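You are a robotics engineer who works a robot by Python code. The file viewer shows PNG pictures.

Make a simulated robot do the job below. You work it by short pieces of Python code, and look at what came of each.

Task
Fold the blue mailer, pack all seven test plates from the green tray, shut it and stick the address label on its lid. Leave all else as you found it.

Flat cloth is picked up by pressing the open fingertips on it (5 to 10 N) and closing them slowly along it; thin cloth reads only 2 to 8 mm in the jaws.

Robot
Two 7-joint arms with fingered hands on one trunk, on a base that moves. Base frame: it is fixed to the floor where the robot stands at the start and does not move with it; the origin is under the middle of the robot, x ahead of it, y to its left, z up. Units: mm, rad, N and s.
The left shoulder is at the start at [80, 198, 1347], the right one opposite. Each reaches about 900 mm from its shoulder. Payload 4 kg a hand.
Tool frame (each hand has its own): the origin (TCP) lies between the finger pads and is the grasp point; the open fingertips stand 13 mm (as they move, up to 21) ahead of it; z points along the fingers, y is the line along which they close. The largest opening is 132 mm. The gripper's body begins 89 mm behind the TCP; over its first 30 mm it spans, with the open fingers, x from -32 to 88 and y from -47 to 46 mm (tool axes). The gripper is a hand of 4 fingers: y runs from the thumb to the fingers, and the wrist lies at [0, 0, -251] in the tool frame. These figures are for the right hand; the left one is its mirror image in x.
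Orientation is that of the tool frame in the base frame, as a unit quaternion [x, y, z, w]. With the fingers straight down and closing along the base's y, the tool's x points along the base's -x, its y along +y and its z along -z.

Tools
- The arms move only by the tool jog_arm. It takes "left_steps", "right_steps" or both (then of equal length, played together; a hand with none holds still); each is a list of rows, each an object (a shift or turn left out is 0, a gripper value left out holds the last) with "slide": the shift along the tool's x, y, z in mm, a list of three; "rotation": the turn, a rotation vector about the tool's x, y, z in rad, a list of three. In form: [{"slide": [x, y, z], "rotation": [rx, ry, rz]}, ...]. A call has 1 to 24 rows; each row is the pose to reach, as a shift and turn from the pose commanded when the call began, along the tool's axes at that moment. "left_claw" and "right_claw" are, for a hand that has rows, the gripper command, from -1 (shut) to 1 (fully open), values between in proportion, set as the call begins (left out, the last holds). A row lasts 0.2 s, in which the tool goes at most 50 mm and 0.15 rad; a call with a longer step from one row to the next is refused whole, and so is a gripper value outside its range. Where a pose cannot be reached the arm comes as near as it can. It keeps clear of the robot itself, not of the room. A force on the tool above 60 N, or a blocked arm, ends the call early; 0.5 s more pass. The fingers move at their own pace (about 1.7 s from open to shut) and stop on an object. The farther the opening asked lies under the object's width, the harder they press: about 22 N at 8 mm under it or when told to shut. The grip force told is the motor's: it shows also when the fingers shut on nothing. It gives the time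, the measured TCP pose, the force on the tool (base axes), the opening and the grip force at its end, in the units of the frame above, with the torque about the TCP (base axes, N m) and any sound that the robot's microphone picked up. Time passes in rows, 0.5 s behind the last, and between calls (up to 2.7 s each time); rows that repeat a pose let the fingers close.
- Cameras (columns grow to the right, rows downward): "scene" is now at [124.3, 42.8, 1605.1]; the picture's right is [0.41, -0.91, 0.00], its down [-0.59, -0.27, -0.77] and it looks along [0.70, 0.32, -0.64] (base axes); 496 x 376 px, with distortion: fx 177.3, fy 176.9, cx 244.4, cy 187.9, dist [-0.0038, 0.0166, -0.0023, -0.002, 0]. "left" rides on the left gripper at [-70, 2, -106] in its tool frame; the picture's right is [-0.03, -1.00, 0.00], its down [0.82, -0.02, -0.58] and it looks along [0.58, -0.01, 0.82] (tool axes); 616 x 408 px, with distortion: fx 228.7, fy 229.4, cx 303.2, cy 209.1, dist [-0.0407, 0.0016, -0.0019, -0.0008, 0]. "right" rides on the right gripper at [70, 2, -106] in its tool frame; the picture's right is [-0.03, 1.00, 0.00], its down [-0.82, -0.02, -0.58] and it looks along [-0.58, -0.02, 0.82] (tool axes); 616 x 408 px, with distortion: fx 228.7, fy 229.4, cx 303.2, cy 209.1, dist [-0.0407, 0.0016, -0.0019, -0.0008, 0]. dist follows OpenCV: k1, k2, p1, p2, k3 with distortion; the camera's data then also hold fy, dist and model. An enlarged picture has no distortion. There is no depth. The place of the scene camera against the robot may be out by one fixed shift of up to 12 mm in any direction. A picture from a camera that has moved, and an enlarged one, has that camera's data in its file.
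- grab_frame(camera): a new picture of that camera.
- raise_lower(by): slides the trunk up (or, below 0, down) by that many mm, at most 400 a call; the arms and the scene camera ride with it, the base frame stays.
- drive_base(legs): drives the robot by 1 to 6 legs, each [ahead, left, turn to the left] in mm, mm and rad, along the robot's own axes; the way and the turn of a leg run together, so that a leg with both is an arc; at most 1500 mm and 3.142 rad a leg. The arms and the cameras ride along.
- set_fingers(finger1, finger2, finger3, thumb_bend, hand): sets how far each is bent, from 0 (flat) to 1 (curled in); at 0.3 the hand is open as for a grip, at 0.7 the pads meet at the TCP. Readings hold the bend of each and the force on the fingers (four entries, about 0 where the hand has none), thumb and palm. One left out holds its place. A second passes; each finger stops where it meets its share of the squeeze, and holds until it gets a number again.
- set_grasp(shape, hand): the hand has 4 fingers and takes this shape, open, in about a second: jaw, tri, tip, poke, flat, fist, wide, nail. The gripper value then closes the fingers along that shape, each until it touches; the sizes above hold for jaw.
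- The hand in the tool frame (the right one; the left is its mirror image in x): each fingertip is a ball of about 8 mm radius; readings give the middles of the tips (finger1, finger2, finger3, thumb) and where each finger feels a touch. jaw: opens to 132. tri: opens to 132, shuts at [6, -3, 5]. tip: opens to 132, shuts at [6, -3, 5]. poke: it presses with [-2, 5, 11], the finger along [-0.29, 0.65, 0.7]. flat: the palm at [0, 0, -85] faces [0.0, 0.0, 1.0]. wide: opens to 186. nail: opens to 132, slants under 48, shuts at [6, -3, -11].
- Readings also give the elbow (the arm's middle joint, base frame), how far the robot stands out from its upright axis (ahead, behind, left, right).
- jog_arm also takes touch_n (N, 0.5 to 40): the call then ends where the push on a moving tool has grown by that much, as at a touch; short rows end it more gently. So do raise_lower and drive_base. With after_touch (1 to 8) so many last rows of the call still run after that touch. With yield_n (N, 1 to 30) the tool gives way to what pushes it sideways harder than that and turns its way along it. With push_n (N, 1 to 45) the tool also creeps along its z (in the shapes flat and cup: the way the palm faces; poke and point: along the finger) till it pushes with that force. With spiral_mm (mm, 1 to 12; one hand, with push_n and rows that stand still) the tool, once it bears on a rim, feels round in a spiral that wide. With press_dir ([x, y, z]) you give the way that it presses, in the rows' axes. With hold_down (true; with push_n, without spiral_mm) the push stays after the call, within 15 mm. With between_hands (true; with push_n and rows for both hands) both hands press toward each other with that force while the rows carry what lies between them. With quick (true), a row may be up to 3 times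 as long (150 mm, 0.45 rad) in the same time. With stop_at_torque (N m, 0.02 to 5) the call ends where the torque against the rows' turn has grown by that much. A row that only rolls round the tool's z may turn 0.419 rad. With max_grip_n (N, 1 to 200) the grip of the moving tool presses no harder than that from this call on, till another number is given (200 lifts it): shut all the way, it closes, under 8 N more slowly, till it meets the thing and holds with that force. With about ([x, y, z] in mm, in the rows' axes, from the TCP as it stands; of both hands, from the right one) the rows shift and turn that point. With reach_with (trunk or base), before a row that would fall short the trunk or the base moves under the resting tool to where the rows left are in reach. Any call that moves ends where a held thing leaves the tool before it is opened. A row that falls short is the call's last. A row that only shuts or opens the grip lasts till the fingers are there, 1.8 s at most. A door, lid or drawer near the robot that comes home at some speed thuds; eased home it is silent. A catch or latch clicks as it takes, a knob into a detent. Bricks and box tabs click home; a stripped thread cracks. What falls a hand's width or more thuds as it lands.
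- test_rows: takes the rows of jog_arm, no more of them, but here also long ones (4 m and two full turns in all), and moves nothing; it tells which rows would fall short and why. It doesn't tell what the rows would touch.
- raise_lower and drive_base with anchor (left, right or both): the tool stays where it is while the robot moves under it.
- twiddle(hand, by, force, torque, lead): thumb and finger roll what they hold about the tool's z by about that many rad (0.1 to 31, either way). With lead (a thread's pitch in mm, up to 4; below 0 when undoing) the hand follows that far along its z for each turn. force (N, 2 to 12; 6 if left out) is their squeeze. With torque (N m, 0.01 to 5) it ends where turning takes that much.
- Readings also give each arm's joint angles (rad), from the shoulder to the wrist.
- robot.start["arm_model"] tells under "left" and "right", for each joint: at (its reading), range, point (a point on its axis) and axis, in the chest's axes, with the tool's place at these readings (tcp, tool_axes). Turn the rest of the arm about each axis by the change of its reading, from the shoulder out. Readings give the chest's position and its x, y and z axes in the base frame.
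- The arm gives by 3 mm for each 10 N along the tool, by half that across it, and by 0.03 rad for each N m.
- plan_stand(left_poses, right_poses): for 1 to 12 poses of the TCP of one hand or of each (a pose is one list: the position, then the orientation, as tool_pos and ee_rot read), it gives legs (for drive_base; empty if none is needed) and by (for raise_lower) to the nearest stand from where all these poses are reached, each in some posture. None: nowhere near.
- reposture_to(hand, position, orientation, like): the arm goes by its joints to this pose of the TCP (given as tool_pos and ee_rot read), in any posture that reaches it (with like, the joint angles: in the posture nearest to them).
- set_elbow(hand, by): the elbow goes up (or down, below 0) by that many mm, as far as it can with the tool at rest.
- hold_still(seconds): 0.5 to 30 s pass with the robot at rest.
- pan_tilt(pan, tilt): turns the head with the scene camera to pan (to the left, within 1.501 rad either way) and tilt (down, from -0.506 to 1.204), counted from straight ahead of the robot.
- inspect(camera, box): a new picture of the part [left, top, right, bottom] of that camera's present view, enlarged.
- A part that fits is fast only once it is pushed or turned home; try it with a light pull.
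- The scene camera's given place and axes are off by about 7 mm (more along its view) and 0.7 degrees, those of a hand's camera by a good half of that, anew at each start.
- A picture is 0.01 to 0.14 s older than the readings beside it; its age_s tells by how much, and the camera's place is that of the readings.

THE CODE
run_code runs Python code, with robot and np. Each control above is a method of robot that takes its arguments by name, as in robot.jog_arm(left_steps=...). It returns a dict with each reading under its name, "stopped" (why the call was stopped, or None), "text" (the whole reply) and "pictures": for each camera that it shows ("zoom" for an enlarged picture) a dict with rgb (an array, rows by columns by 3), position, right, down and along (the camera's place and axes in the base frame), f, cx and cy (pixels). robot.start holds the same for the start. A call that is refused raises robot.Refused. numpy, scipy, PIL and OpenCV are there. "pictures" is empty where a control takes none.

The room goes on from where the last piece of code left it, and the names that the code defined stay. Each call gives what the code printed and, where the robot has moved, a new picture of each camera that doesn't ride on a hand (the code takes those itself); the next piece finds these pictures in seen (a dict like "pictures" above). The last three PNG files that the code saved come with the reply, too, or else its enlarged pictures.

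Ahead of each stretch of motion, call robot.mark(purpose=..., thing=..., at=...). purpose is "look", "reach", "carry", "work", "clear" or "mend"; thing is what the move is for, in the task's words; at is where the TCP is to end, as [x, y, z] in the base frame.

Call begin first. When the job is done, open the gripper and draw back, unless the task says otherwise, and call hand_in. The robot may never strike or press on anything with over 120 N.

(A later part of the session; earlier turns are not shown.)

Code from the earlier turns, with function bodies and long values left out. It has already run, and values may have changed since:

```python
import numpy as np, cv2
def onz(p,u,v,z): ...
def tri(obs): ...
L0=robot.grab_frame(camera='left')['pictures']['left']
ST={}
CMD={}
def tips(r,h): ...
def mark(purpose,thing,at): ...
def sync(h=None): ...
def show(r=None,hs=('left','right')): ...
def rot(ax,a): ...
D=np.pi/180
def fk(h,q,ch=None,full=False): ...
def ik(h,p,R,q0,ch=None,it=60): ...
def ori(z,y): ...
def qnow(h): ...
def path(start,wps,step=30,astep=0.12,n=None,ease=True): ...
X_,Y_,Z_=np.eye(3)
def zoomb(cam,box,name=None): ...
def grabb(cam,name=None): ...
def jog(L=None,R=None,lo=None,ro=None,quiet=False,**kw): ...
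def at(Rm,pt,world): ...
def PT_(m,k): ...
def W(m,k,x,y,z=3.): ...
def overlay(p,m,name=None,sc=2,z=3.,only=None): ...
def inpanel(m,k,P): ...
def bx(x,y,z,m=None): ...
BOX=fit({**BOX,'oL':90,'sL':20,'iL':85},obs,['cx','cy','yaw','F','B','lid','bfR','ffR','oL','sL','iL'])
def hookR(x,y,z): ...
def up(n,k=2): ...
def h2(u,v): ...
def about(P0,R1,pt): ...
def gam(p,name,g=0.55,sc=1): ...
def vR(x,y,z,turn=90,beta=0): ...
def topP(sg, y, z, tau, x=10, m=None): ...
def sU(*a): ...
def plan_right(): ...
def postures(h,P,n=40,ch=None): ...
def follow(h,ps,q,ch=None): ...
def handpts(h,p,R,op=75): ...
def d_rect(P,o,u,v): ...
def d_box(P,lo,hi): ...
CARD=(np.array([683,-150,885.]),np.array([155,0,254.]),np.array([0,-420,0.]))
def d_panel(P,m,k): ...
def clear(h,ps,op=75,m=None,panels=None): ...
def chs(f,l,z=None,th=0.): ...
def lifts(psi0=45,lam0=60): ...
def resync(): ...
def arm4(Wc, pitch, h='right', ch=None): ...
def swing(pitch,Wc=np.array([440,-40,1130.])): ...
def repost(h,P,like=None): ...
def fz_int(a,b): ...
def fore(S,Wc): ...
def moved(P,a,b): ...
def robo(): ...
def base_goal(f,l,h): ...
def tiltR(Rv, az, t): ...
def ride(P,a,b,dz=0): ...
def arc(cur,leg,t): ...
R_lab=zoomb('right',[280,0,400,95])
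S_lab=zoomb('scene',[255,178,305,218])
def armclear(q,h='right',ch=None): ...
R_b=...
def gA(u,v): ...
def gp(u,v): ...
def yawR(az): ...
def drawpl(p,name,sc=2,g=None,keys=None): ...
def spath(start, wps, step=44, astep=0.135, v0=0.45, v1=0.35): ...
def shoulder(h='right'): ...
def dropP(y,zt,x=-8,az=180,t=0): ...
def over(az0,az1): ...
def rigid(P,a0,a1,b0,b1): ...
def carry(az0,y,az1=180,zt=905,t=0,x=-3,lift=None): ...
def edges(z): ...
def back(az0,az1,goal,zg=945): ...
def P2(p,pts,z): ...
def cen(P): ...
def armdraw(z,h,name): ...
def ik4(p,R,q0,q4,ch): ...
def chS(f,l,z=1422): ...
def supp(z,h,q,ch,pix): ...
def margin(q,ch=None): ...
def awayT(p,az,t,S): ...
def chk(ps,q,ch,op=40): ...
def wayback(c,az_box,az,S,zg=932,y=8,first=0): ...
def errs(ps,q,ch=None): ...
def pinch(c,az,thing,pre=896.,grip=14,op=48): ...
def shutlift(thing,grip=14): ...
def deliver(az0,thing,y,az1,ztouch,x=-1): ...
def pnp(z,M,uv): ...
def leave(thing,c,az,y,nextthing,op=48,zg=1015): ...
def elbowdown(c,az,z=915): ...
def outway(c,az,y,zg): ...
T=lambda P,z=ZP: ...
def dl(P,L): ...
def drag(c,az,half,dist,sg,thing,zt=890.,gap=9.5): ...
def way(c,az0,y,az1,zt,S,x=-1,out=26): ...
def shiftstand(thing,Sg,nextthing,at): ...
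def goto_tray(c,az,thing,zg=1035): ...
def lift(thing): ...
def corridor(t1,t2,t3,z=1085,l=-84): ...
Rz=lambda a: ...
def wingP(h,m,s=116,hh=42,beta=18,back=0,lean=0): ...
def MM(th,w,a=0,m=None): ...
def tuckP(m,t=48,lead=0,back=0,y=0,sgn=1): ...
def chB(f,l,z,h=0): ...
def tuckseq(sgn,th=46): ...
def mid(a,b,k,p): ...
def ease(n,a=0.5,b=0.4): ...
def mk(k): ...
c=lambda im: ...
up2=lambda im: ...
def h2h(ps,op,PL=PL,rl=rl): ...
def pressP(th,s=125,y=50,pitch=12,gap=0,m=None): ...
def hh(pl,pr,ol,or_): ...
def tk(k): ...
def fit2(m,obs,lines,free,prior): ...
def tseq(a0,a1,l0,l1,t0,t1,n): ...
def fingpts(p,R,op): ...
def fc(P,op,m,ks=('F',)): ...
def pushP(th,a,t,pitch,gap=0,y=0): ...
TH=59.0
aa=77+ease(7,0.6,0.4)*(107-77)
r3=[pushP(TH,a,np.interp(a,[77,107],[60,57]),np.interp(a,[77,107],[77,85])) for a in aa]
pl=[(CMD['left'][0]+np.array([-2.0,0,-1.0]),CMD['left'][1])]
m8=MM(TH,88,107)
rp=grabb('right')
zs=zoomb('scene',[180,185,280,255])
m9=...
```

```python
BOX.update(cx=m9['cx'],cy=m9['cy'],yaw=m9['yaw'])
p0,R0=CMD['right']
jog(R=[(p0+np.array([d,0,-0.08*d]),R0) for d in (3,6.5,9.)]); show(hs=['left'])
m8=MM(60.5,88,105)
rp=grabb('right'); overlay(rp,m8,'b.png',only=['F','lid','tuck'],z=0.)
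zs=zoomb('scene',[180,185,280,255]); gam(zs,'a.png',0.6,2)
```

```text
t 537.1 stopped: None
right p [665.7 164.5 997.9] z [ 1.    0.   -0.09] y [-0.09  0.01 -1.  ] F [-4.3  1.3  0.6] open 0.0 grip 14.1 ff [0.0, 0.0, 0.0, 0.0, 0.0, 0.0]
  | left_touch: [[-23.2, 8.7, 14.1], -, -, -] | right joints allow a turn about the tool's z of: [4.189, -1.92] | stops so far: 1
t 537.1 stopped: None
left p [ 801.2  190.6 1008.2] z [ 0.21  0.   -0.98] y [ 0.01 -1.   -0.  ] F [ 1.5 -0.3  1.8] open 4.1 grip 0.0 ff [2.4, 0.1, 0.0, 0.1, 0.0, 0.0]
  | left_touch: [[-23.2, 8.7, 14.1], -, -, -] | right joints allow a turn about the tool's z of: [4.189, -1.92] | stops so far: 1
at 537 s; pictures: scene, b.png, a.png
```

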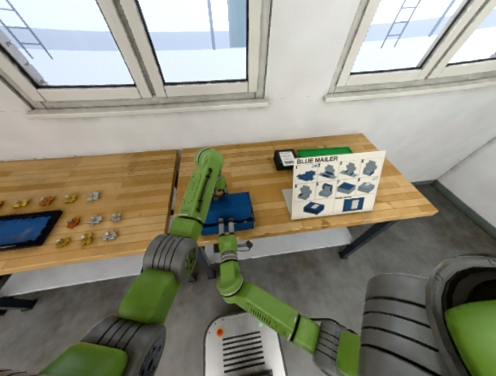

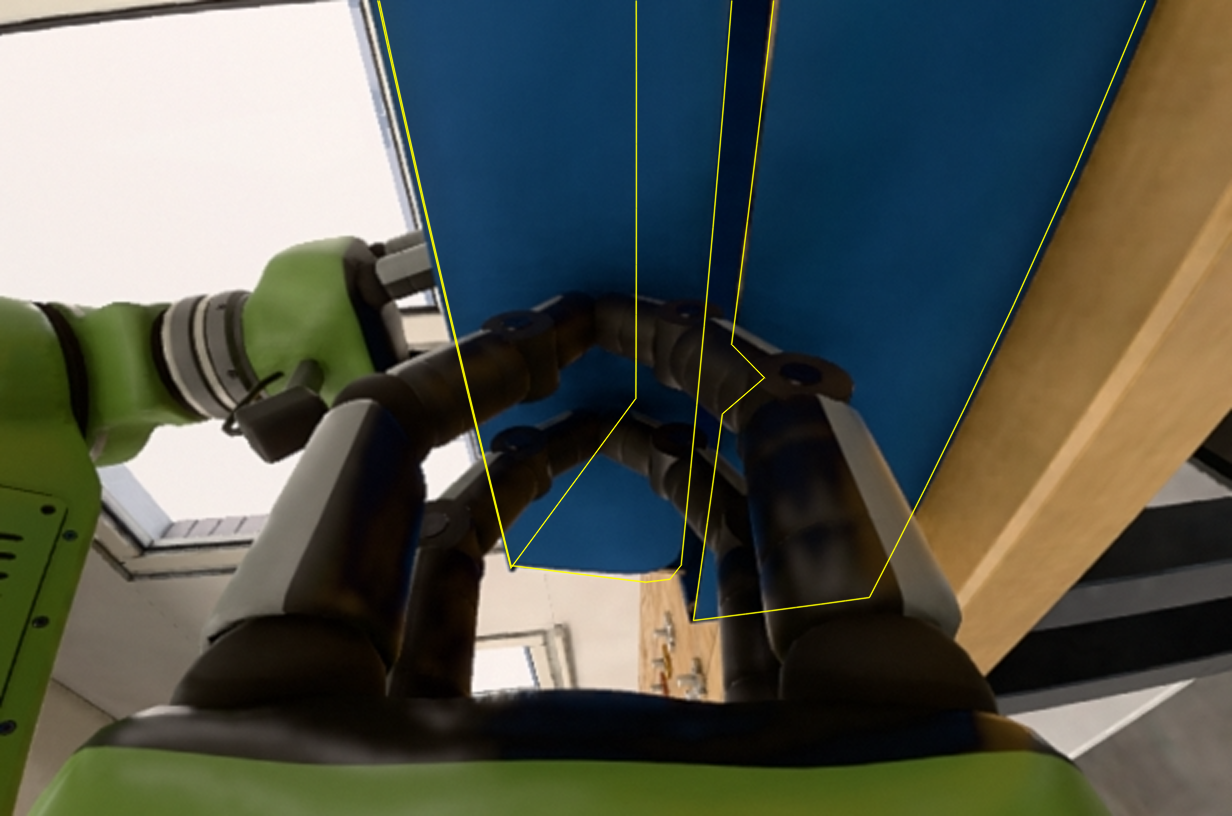

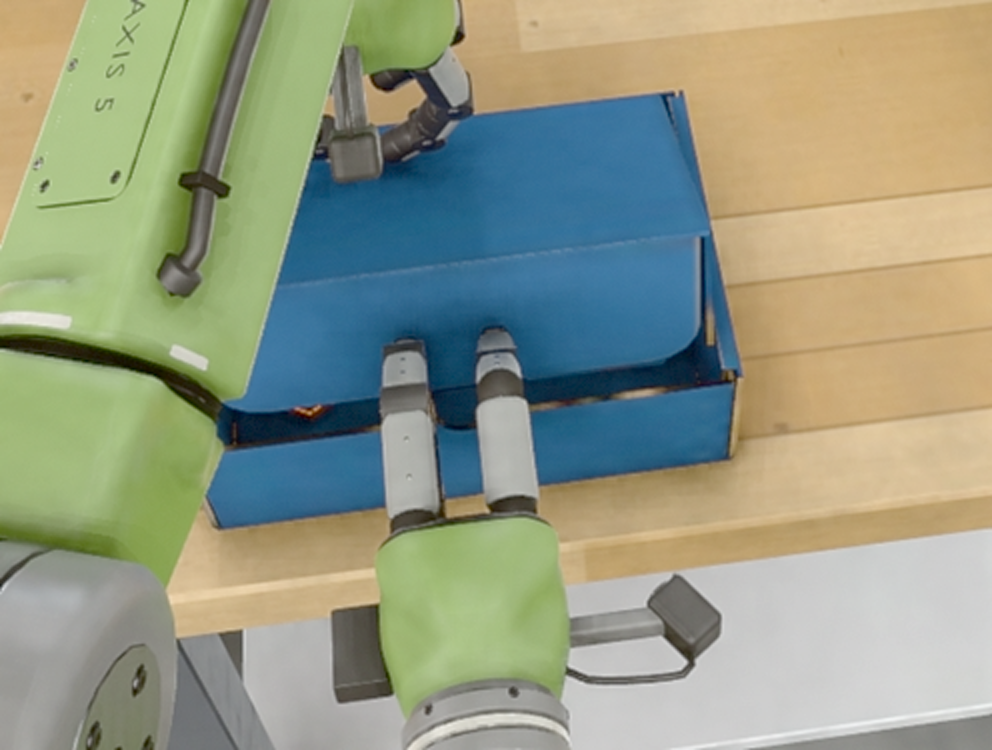

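```python
def lidarc(dth,ds=0):
    p0,R0=L0; c=p0+R0@np.array([-18,0,5.]); hg=W(BOX,'B',160.5,0,1.5); hg[1]=c[1]; v=c-hg
    v=rot(Y_,-dth*D)@(v*(1+ds/np.linalg.norm(v))); return at(R0,[-18,0,5],hg+v)
L0=CMD['left']; p0,R0=CMD['right']; ks=ease(6)
pl=[lidarc(11.5*k) for k in ks]; pr=[(p0+np.array([-0.5*k,0,-10*k]),R0) for k in ks]
print(fc(pr[-1],0,m8))
mark('work','mailer lid',pl[-1][0])
jog(L=pl,R=pr); m8=MM(67,88,103)
rp=grabb('right'); overlay(rp,m8,'b.png',only=['F','lid','tuck'],z=0.)
zs=zoomb('scene',[180,185,280,255]); gam(zs,'a.png',0.6,2)
```

```text
[7.1]
t 538.6 stopped: None
left p [ 796.1  191.8 1003.6] z [ 0.22  0.   -0.98] y [ 0.01 -1.   -0.  ] F [ 6.7  0.3 10.1] open 4.7 grip 0.1 ff [6.4, 0.0, 0.0, 0.0, 6.4, 0.0]
right p [663.7 162.4 989.5] z [ 1.    0.   -0.09] y [-0.09  0.01 -1.  ] F [-6.8  0.8  0.5] open 0.0 grip 13.7 ff [1.7, 0.7, 0.0, 0.1, 0.0, 0.0]
  | left_touch: [[-23.0, 8.0, 13.8], -, -, [-21.4, -12.5, 14.7]] | right_touch: [[18.6, 27.0, -2.1], [-17.7, 27.8, -2.2], -, -] | left joints allow a turn about the tool's z of: [2.443, -3.665] | right joints allow a turn about the tool's z of: [4.189, -1.92] | stops so far: 1
at 539 s; pictures: scene, b.png, a.png
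```

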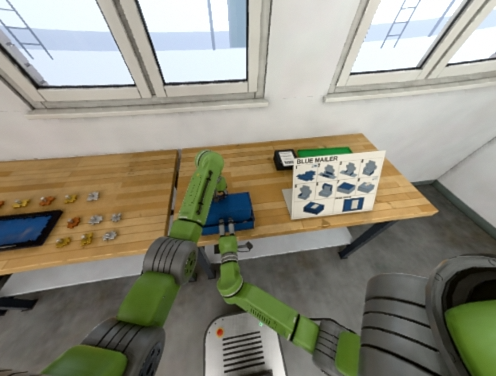

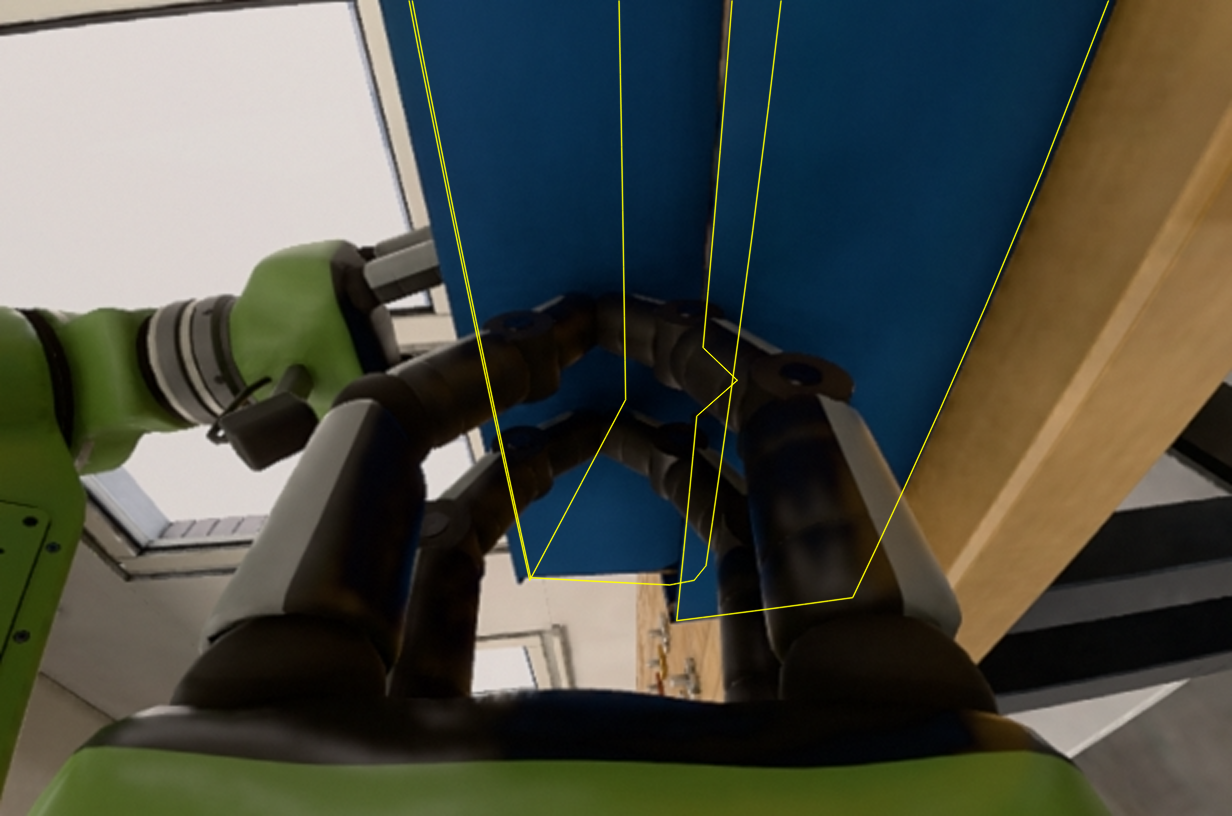

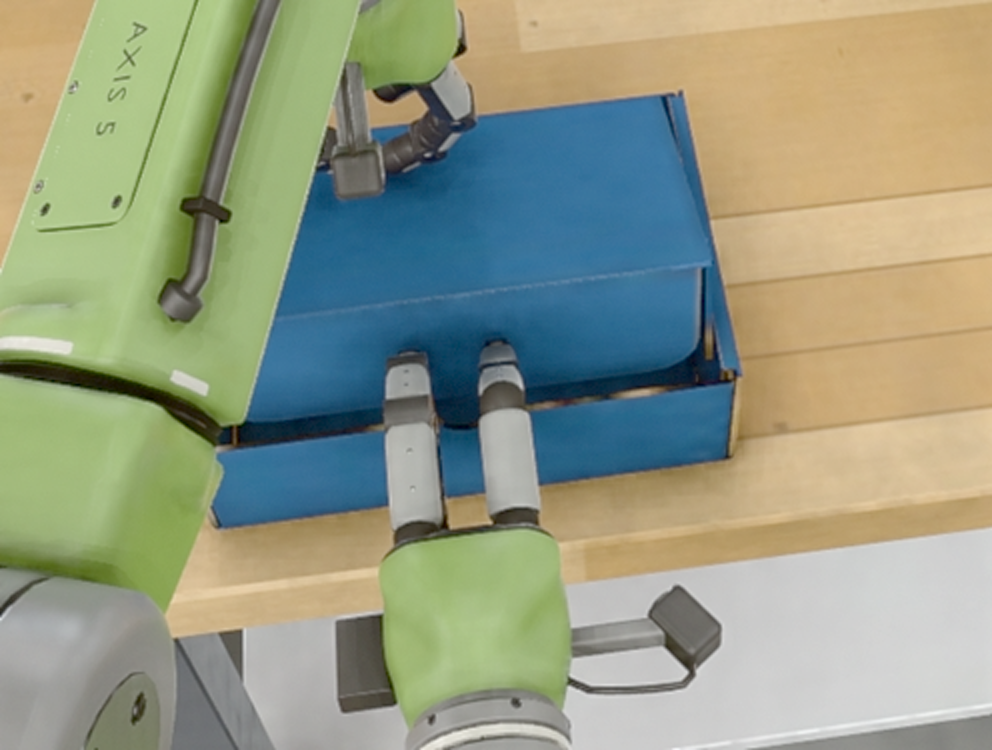

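```python
p0,R0=CMD['right']; ks=ease(4)
pl=[lidarc(11.5+5*k) for k in ks]; pr=[(p0+np.array([-35*k**1.5,0,8*k]),R0) for k in ks]
jog(L=pl,R=pr)
zs=zoomb('scene',[180,185,280,255]); gam(zs,'a.png',0.6,2)
if not ST['stopped'] and np.linalg.norm(ST['left_force'])<16:
    pl=[lidarc(16.5+d) for d in np.arange(3,19.1,3.2)]
    jog(L=pl,touch_n=7)
    rp=grabb('right'); overlay(rp,MM(90,88,90),'b.png',only=['F','lid'],z=0.)
    zs=zoomb('scene',[180,185,280,255]); gam(zs,'c.png',0.6,2)
    print([inpanel(BOX,'base',t).tolist() for t in tips(ST,'left')])
```

```text
t 539.8 stopped: None
left p [793.1 191.1 995.6] z [ 0.21  0.01 -0.98] y [ 0.01 -1.   -0.  ] F [1.3 1.3 6.3] open 2.4 grip 0.1 ff [2.5, 0.0, 0.0, 0.0, 4.2, 0.0]
right p [630.4 162.7 997.3] z [ 1.   -0.   -0.09] y [-0.09  0.01 -1.  ] F [ 0.7 -0.1  0.4] open 0.0 grip 14.2 ff [0.0, 0.0, 0.0, 0.0, 0.0, 0.0]
  | left_touch: [[-23.3, 9.7, 15.0], -, -, [-23.1, -10.9, 15.0]] | left joints allow a turn about the tool's z of: [2.443, -3.665] | right joints allow a turn about the tool's z of: [4.189, -1.92] | stops so far: 1
t 541.8 stopped: stopped in row 6 (left hand): the force on the tool changed by as much as was asked; the commanded pose now lies on the row's line, as far along as the tool got
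left p [789.7 190.8 982.1] z [ 0.21  0.   -0.98] y [ 0.01 -1.   -0.  ] F [ 1.1 -0.2  1.9] open 3.6 grip 0.0 ff [2.5, 0.0, 0.0, 0.0, 0.5, 0.0]
  | left_touch: [[-23.3, 9.1, 14.2], -, -, [-22.7, -11.6, 13.7]] | left joints allow a turn about the tool's z of: [2.443, -3.665] | stops so far: 1 | stopped in row 6 (left hand): the force on the tool changed by as much as was asked; the commanded pose now lies on the row's line, as far along as the tool got
[[28.7, 16.8, 93.7], [63.3, 17.2, 102.0], [63.3, 37.7, 101.6], [27.8, 37.0, 94.2]]
at 542 s; pictures: scene, a.png, b.png, c.png
```

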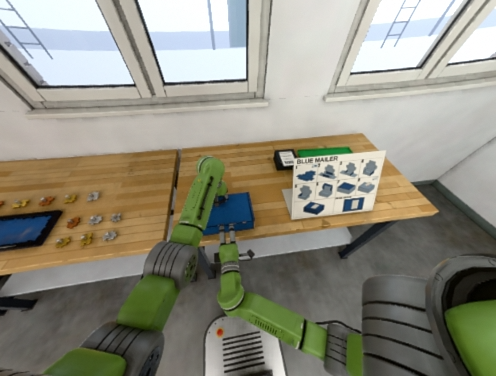

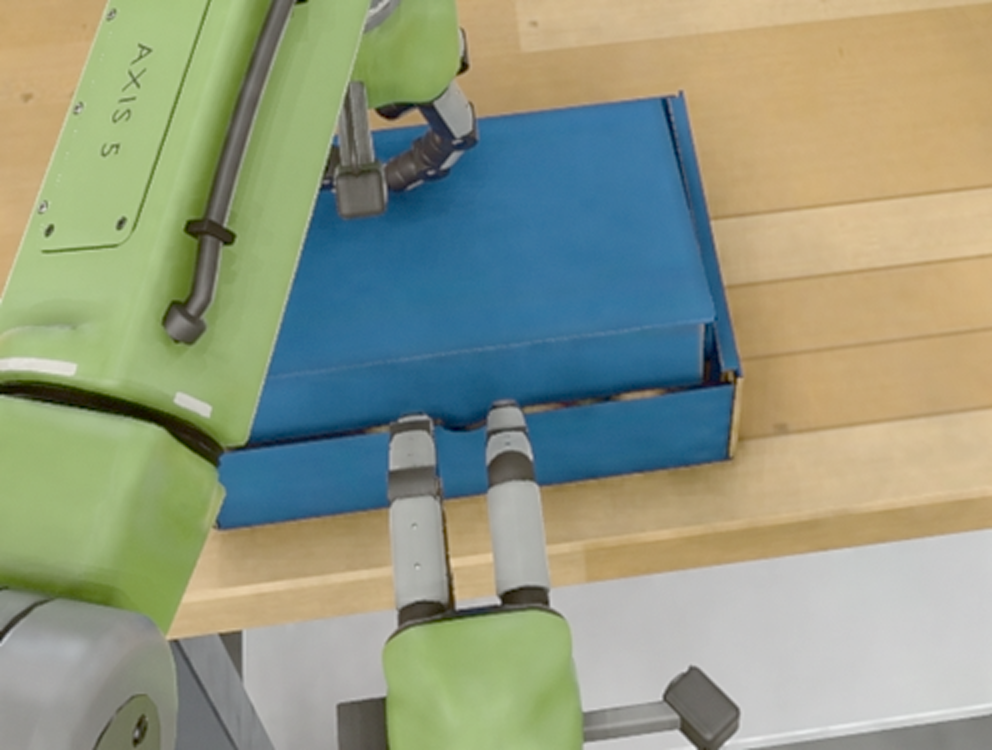

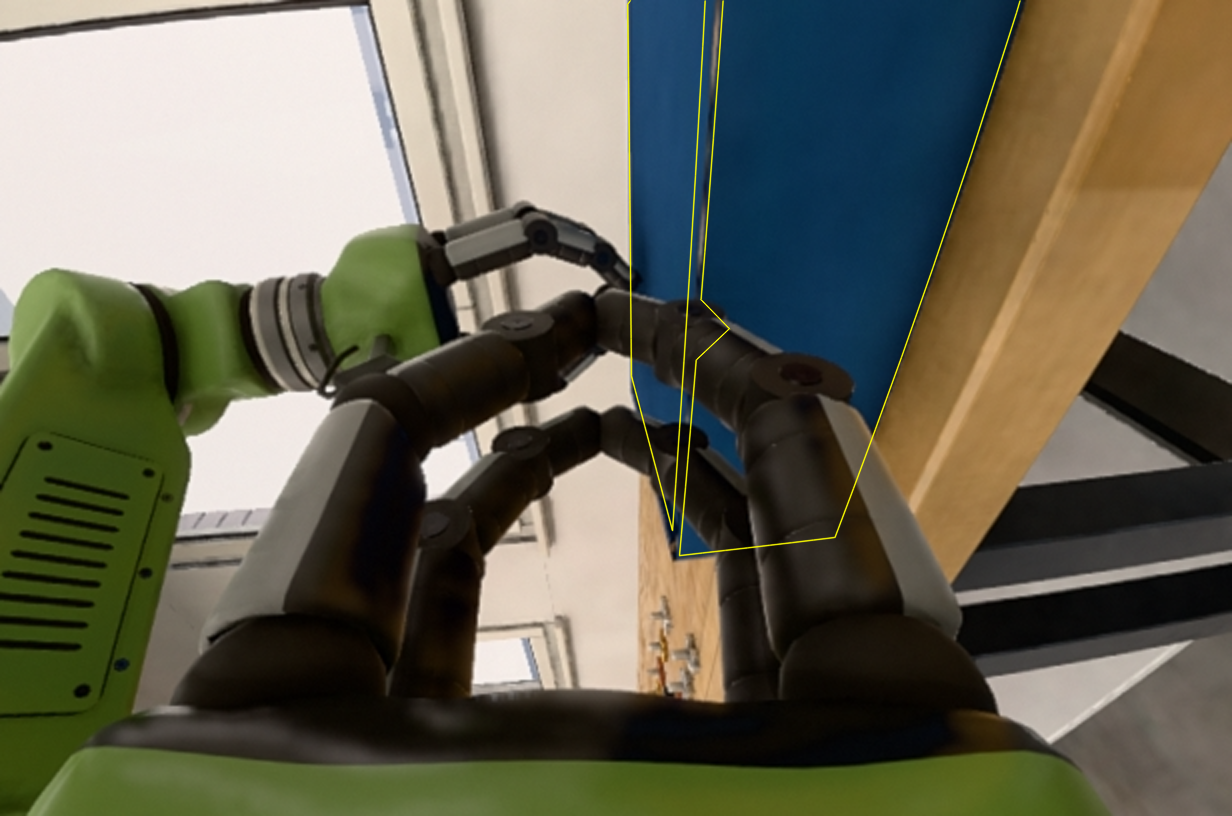

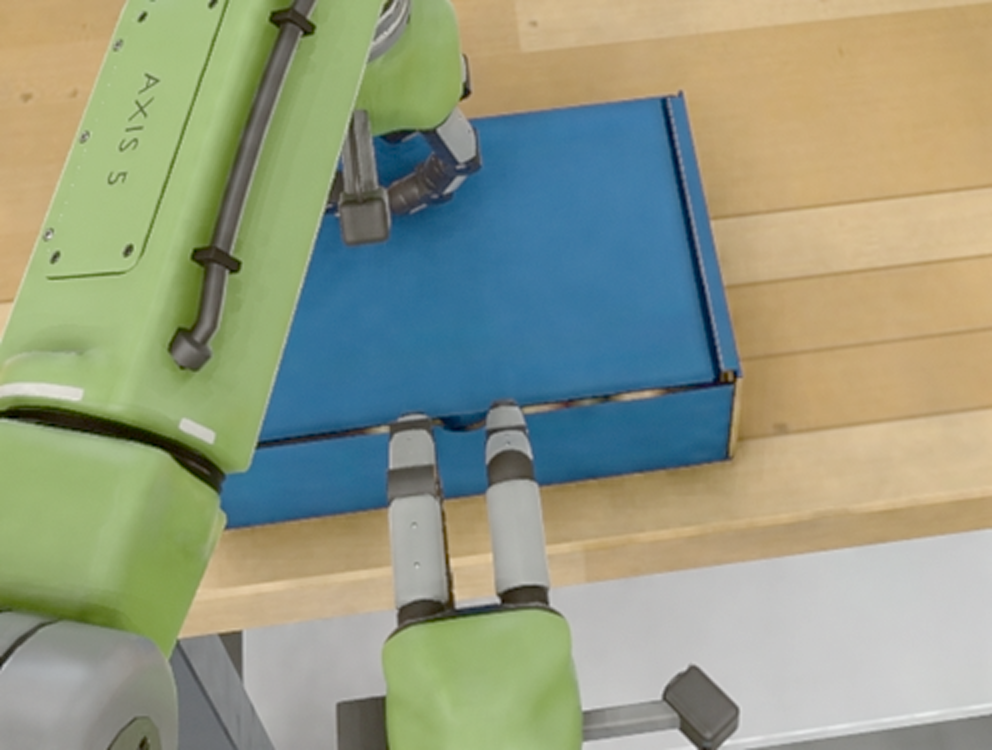

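```python
for n in ['R_lab','S_lab','D0','R_b']:
    p=globals().get(n); print(n,None if p is None else (p['rgb'].shape,np.round(p['position']),np.round(p['along'],2)))
za=zoomb('scene',[268,142,308,175]); gam(za,'a.png',0.7,2)
zb=zoomb('scene',[288,150,390,225]); gam(zb,'b.png',1.0,2)
gam(R_lab,'c.png',0.6,2)
```

```text
R_lab ((411, 616, 3), array([ 869., -321., 1299.]), array([ 0.9 ,  0.12, -0.43]))
S_lab ((375, 496, 3), array([ 514., -252., 1668.]), array([ 0.59,  0.21, -0.78]))
D0 ((375, 496, 3), array([ 270.,  233., 1597.]), array([ 0.62, -0.11, -0.78]))
R_b ((408, 616, 3), array([ 952., -453., 1250.]), array([ 0.56, -0.12, -0.82]))
at 542 s; pictures: a.png, b.png, c.png
```

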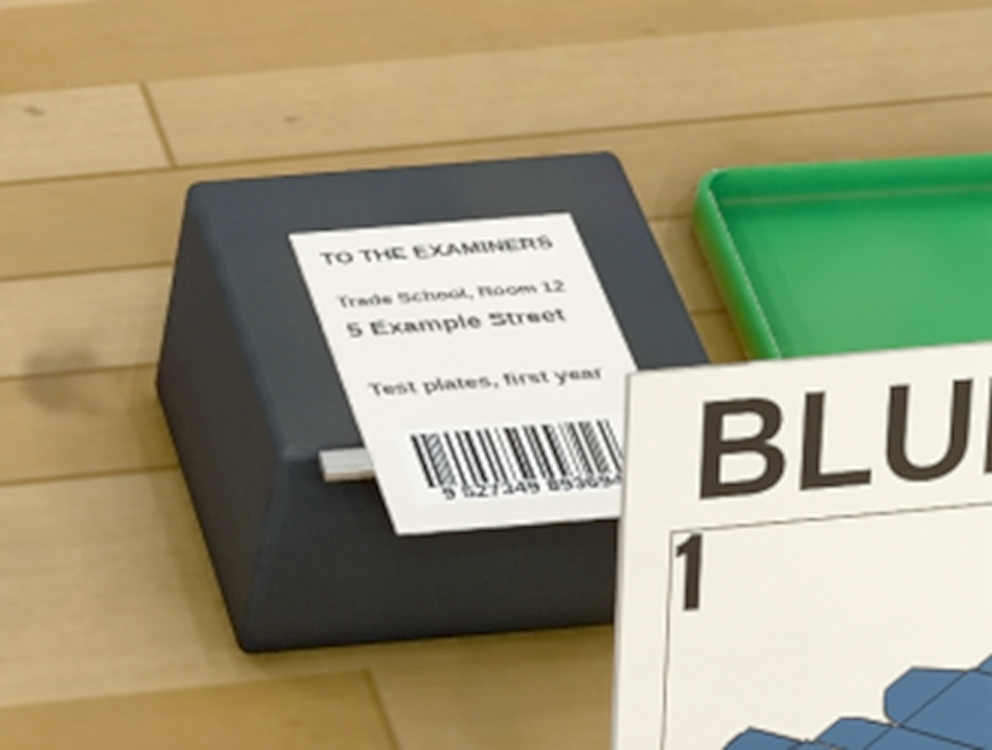

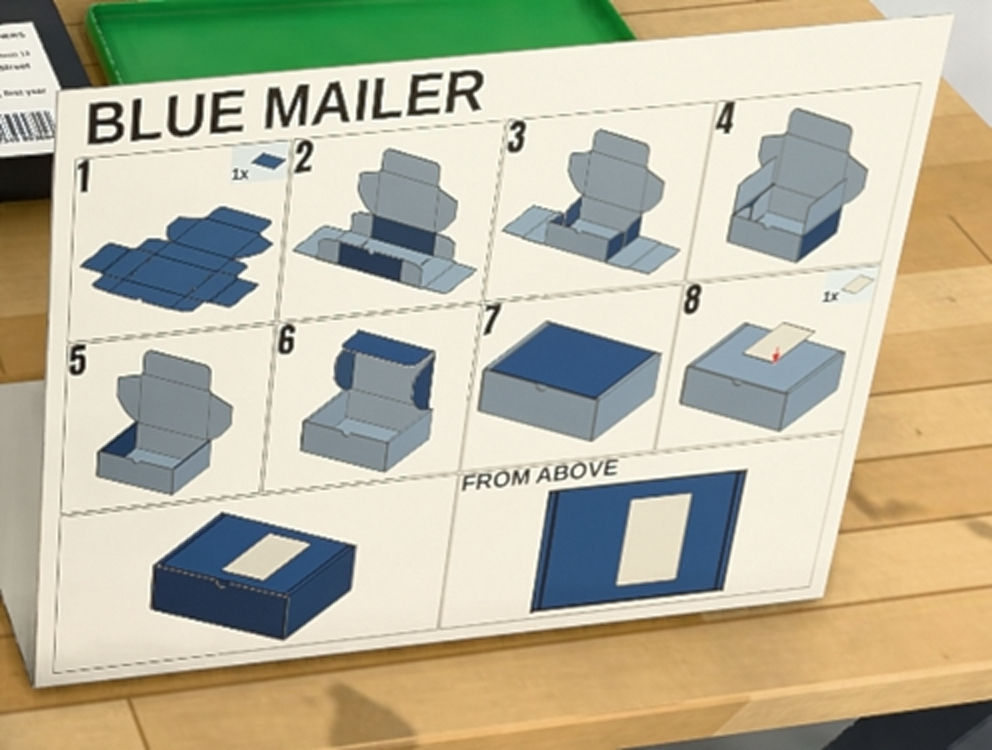

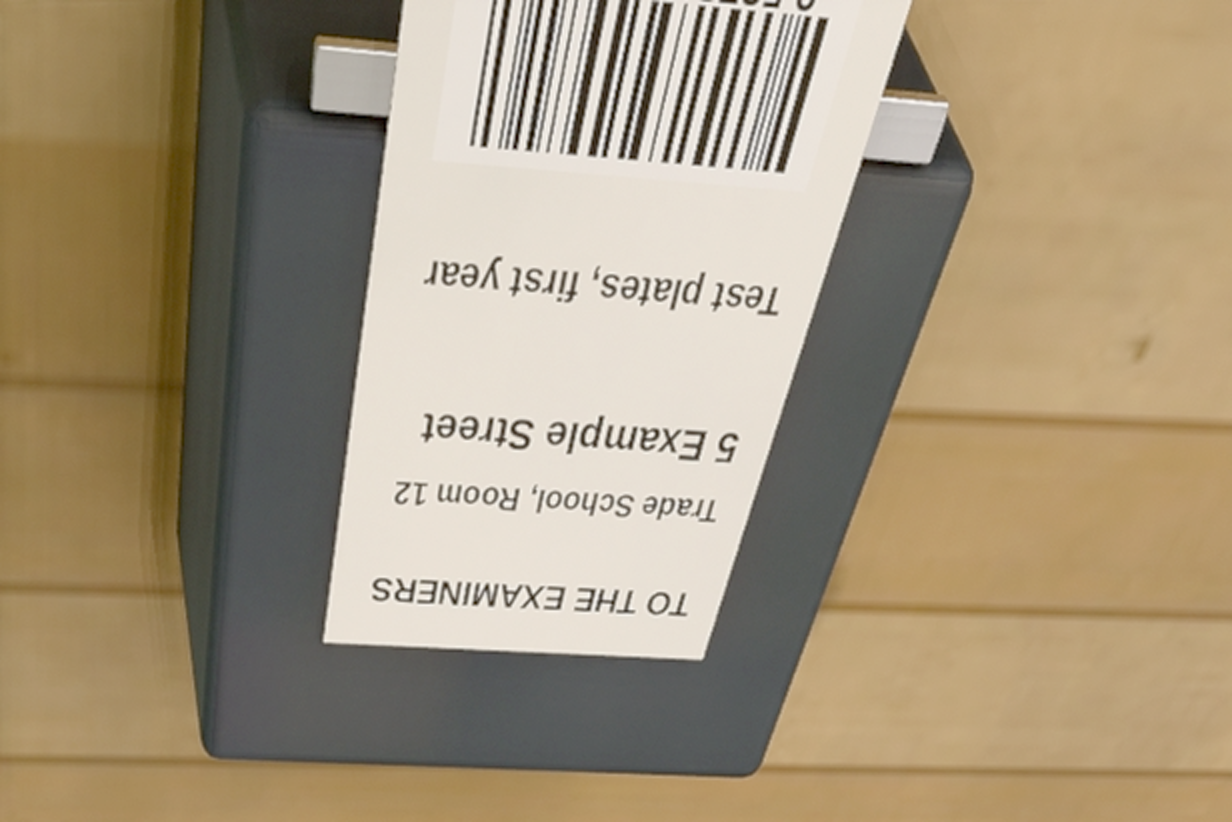

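```python
zc=zoomb('scene',[338,193,370,216]); gam(zc,'a.png',1.0,2)
zd=zoomb('scene',[298,196,332,220]); gam(zd,'b.png',1.0,2)
ze=zoomb('scene',[352,172,384,197]); gam(ze,'c.png',1.0,2)
```

```text
at 542 s; pictures: a.png, b.png, c.png
```

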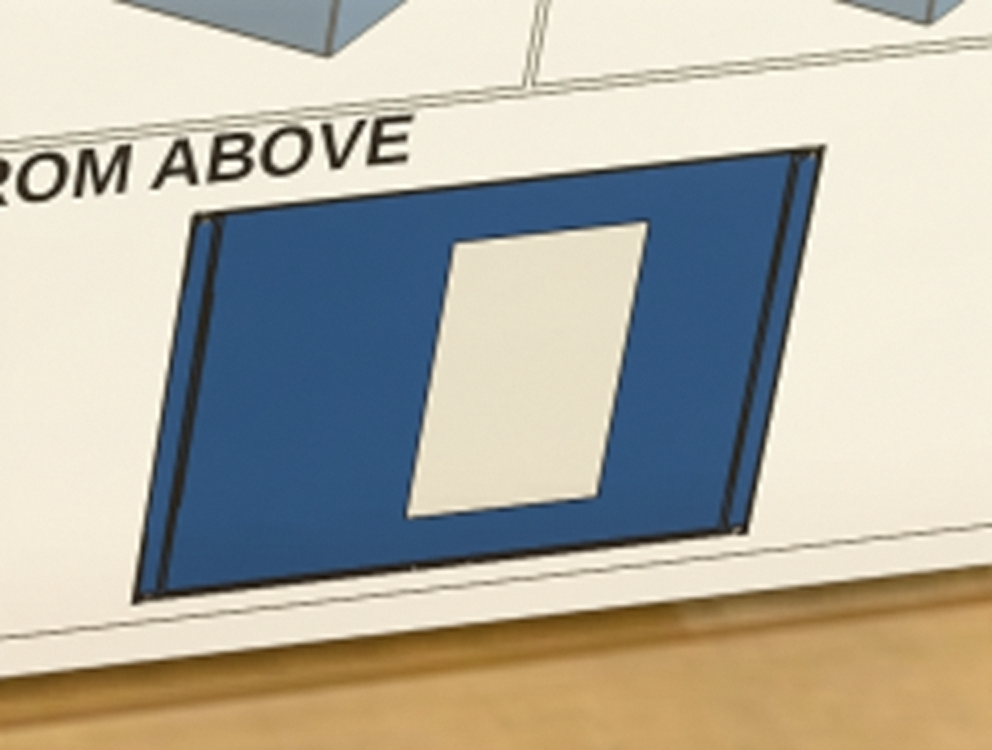

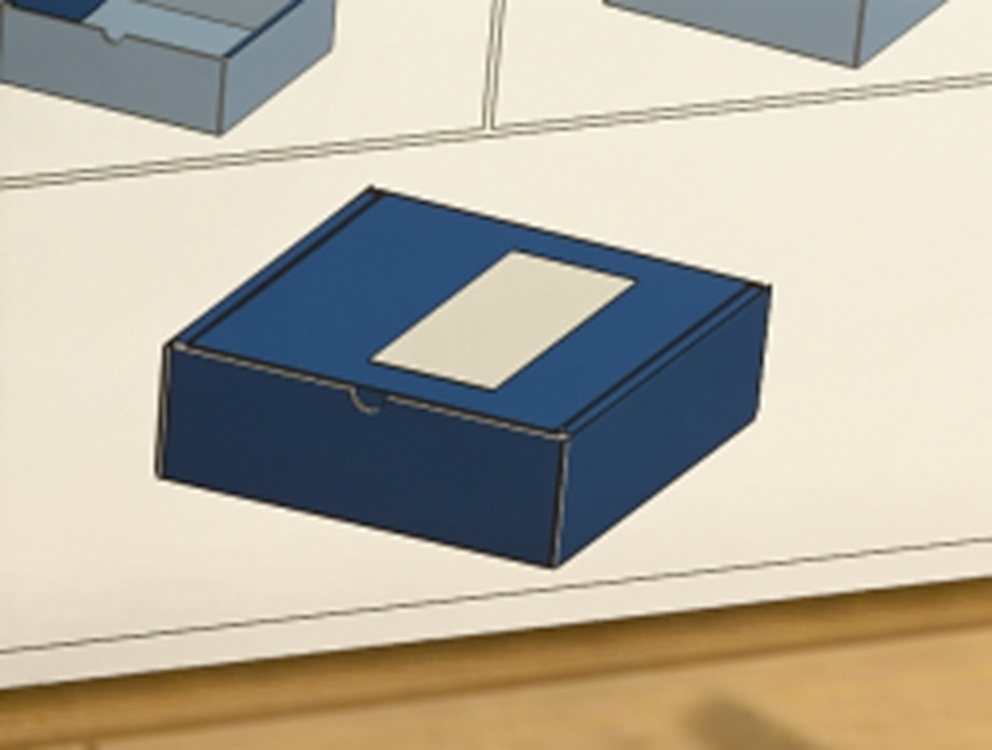

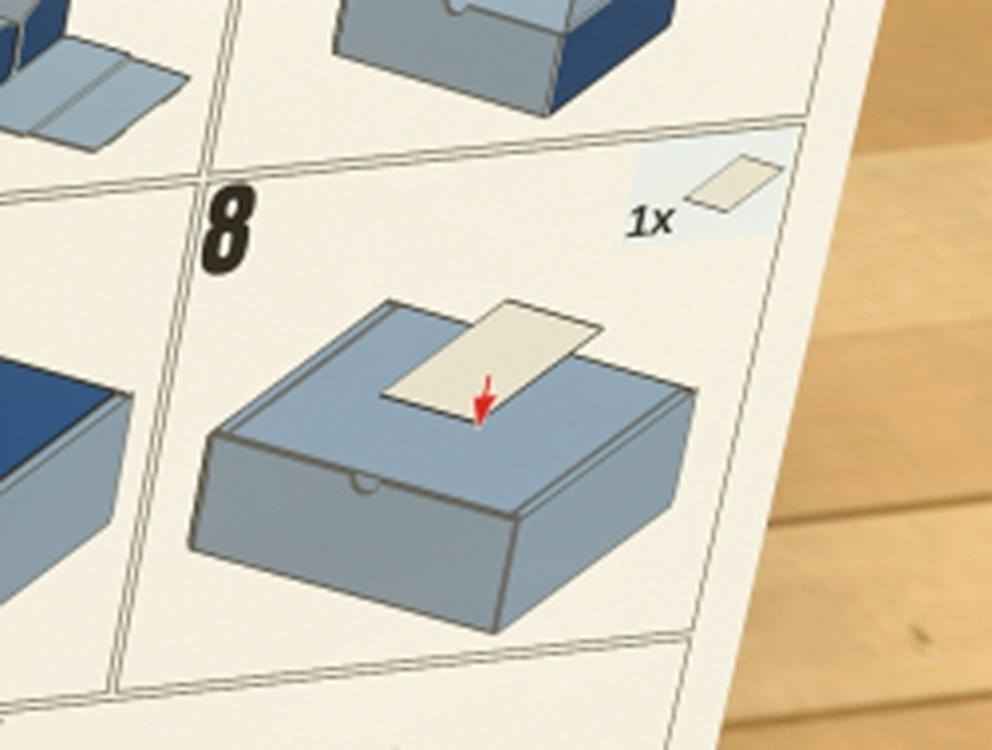

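```python
Hh=cv2.getPerspectiveTransform(np.float32([(195,214),(825,146),(746,532),(135,603)]),np.float32([(81,121.5),(81,-121.5),(-81,-121.5),(-81,121.5)]))
Lc=cv2.perspectiveTransform(np.float32([[(455,242),(649,220),(598,495),(407,520)]]),Hh)[0]; print(Lc.round(1),Lc.mean(0))
for nm,a,b in [('back-left',(289,235),(705,660)),('back-right',(570,212),(323,643)),('bar left front top',(322,468),(948,101)),('bar left back',(319,450),(932,163))]:
    print(nm,*[np.round(v,1) for v in tri([(za,*h2(*a)),(R_lab,*h2(*b))])])
for z in (954,956,958): print(z,onz(za,*h2(398,535),z).round(1),onz(za,*h2(289,235),z).round(1),[onz(R_lab,*h2(*u),z).round(1) for u in [(705,660),(323,643),(402,2),(910,2),(314,40),(948,100)]])
gam(S_lab,'a.png',0.7,2); gam(R_b,'b.png',0.7,2)
```

```text
[[ 57.8  18.2]
 [ 58.1 -57.1]
 [-57.1 -57.8]
 [-58.5  17.8]] [  0.07085705 -19.741924  ]
back-left [1096.7 -187.1  956. ] [0.8 0.8]
back-right [1095.  -263.8  955.6] [0.5 0.5]
bar left front top [1008.2 -172.3  954.5] [0.8 0.8]
bar left back [1015.  -172.7  955.3] [0.2 0.2]
954 [ 983.5 -184.3  954. ] [1097.9 -188.1  954. ] [array([1098.9, -185.8,  954. ]), array([1096.7, -263.3,  954. ]), array([ 999.6, -260.6,  954. ]), array([ 996.1, -183.5,  954. ]), array([1004.5, -273.3,  954. ]), array([1007.5, -172.7,  954. ])]
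956 [ 981.6 -183.4  956. ] [1095.6 -187.2  956. ] [array([1097.5, -186.6,  956. ]), array([1095.3, -263.6,  956. ]), array([ 998.8, -261. ,  956. ]), array([ 995.3, -184.3,  956. ]), array([1003.7, -273.5,  956. ]), array([1006.7, -173.5,  956. ])]
958 [ 979.6 -182.4  958. ] [1093.4 -186.2  958. ] [array([1096.2, -187.4,  958. ]), array([1094., -264.,  958.]), array([ 998. , -261.3,  958. ]), array([ 994.6, -185.1,  958. ]), array([1003. , -273.8,  958. ]), array([1005.9, -174.4,  958. ])]
at 542 s; pictures: a.png, b.png
```

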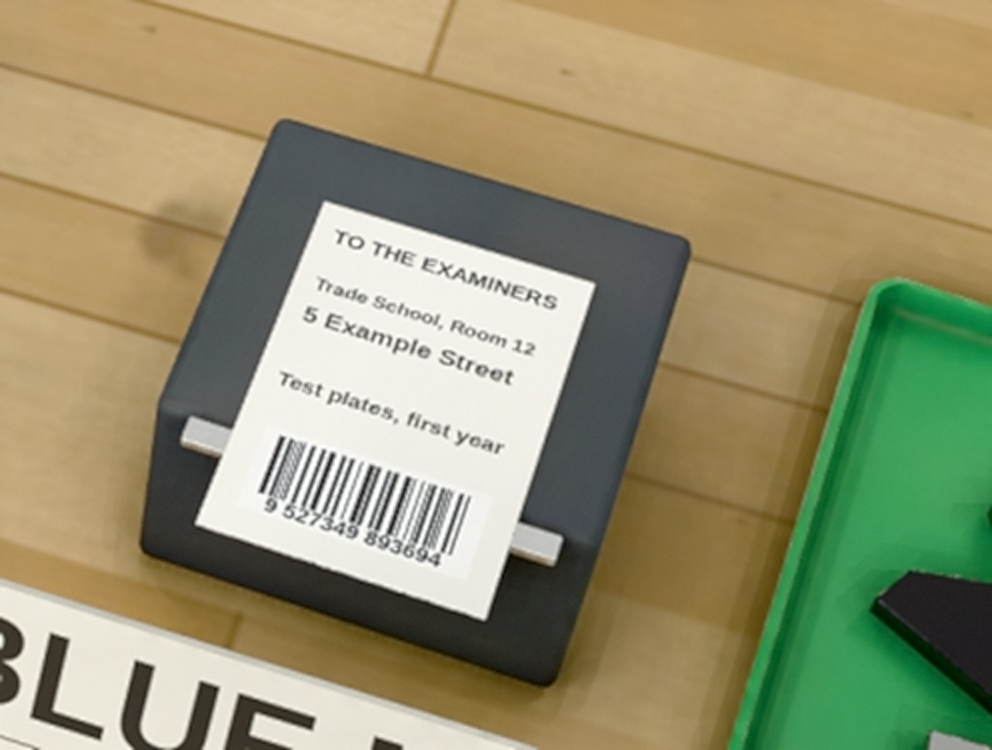

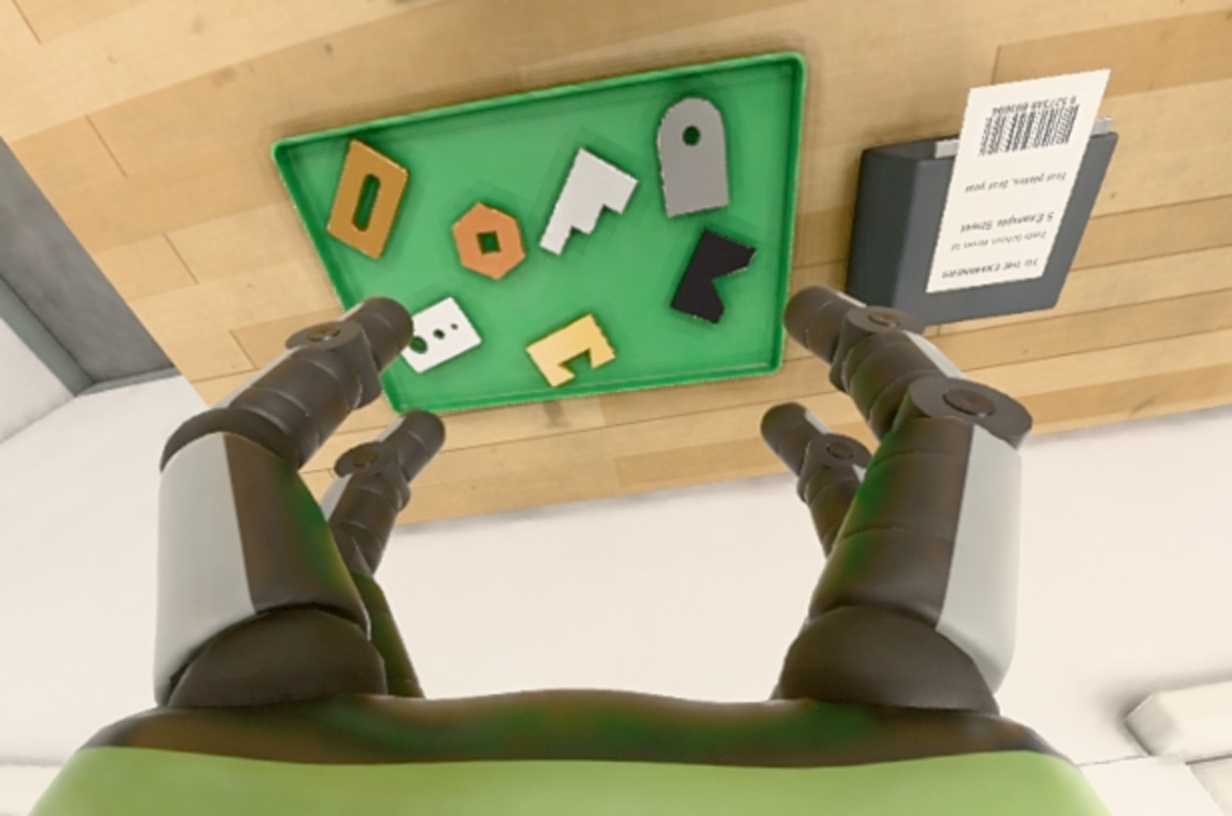

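```python
LAB=np.array([[1096.7,-187.1],[1095.0,-263.7],[980.3,-260.2],[982.0,-183.5]]); ZL=955.8
yawL=-1.5; cL=np.r_[LAB.mean(0),ZL]; RL0=rot(Z_,yawL*D)
def labP(az=-32,p=6,pair=(997.5,-195),back=0):
    z=np.array([np.cos(az*D)*np.cos(p*D),np.sin(az*D)*np.cos(p*D),-np.sin(p*D)]); R=ori(z,-Z_)
    return at(R,[-18,0,5+back],np.r_[pair,ZL])
def labelpose(sig,lift=0,m=None):
    m=m or BOX; Rb,_=PT_(m,'base'); R=Rb@rot(Y_,sig*D); return bx(57.3,-19.7,84.6+lift,m)-R@np.array([57.3,0,0]),R
def holdP(G,sig,lift=0):
    c,R=labelpose(sig,lift); return (c+R@G[0],R@G[1])
P0=labP(); G=(RL0.T@(P0[0]-cL),RL0.T@P0[1]); mS=MM(90,90,90)
def armbox(h,q,ch):
    p,R,P,AX=fk(h,q,ch,True); P=np.array(P); F=np.r_[np.linspace(P[3],P[4],10),np.linspace(P[4],P[5],20)]
    lo=bx(-83,-122,0); hi=bx(83,122,86)
    return round(min(d_box(F,lo,hi).min()-42,d_box(P[5:6],lo,hi).min()-62)),round(min(d_rect(F,*CARD).min()-42,d_rect(P[5:6],*CARD).min()-62))
for sig in (15,20,25,30):
    X,r_=fingpts(*holdP(G,sig),1); print(sig,round((d_box(X,bx(-83,-122,0),bx(83,122,85))-r_).min(),1),holdP(G,sig)[0].round())
print(P0[0].round(),(P0[0]-251*P0[1][:,2]).round(),clear('left',[P0],26,mS))
qL=qnow('left')
for f,l,hd,z in [(330,-100,0,1420),(330,-60,0,1380),(300,-100,0,1350),(360,-60,0,1420),(280,-40,0,1280),(300,-20,-10,1300),(330,-150,15,1420),(300,-160,15,1380),(260,-100,0,1260),(380,-20,0,1420)]:
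    ch=chB(f,l,z,hd)
    st=(np.array([f+480,l+60,1080.]),labP(-20,35)[1]); q,e,a=ik('left',*st,np.array([-0.3,0.2,0.9,0.9,0.2,-1.2,1.0]),ch,it=150)
    e1,Q1=follow('left',path(st,[labP(back=45),P0],step=25),q,ch)
    e2,Q2=follow('left',path(P0,[(P0[0]+np.array([-40,20,70]),P0[1]),holdP(G,25,50),holdP(G,25)],step=25),Q1[-1],ch)
    print(f,l,hd,z,'|',round(e1,1),Q1[-1].round(2),armbox('left',Q1[-1],ch),'|',round(e2,1),Q2[-1].round(2),'q6max',max(Q1[:,5].max(),Q2[:,5].max()).round(2))
```

```text
15 -3.5 [694. 158. 994.]
20 6.2 [ 697.  158. 1003.]
25 17.0 [ 701.  158. 1012.]
30 28.6 [ 705.  158. 1021.]
[ 984. -208.  956.] [772. -75. 983.] {'bench': (19, 0, 6), 'card': (21, 0, 22), 'oR': (61, 0, 22), 'sR': (62, 0, 22), 'bfR': (64, 0, 22), 'iR': (67, 0, 22), 'ffR': (71, 0, 22), 'wR': (72, 0, 22), 'lid': (74, 0, 22), 'B': (76, 0, 22)}
330 -100 0 1420 | 26.4 [-0.44  0.36 -0.24  1.16  2.62 -0.24  0.62] (39, 17) | 0.2 [ 1.06 -0.55  0.31  2.    1.86 -2.14  2.69] q6max -0.14
330 -60 0 1380 | 36.7 [-0.53  0.37 -0.21  1.26  2.57 -0.06  0.6 ] (18, 17) | 0.2 [ 0.95 -1.08  1.    1.76  1.73 -1.94  2.55] q6max -0.03
300 -100 0 1350 | 42.6 [-0.41  0.2   0.15  1.14  1.39 -0.17  1.83] (26, 17) | 0.2 [ 0.94 -1.08  1.31  1.5   1.74 -1.97  2.61] q6max -0.17
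360 -60 0 1420 | 27.6 [-0.57 -0.    0.86  0.17 -0.1   0.5   2.99] (55, 17) | 0.2 [ 1.1  -0.94  0.69  1.86  1.81 -2.1   2.52] q6max 0.5
280 -40 0 1280 | 72.1 [-0.51  0.11  0.74  0.68  0.63 -0.09  2.56] (11, 17) | 0.7 [ 0.68 -1.13  1.25  1.84  1.59 -1.82  2.86] q6max -0.09
300 -20 -10 1300 | 56.7 [-0.41 -0.14  1.29  0.15  0.09  0.19  2.97] (26, 17) | 70.5 [ 0.93 -0.28  0.2   2.57  2.86  2.86 -1.75] q6max 2.86
330 -150 15 1420 | 18.8 [-0.58  0.5  -0.21  0.92  2.45 -0.4   0.84] (55, 17) | 0.1 [ 0.69 -0.42  0.43  1.77  1.77 -2.02  2.68] q6max -0.28
300 -160 15 1380 | 27.9 [-0.54  0.46 -0.04  0.92  2.09 -0.36  1.19] (53, 17) | 0.2 [ 0.63 -0.66  1.05  1.37  1.71 -1.93  2.64] q6max -0.34
260 -100 0 1260 | 73.3 [-0.38  0.05  0.8   0.76  0.98 -0.26  2.28] (27, 17) | 0.2 [ 0.82 -1.09  1.56  1.48  1.71 -1.96  2.86] q6max -0.26
380 -20 0 1420 | 28.9 [-0.68  0.29 -0.08  1.08  0.54  0.25  2.5 ] (22, 17) | 0.2 [ 1.09 -1.07  0.65  1.97  1.77 -2.04  2.42] q6max 0.25
at 542 s; pictures: none, as the robot has not moved
```

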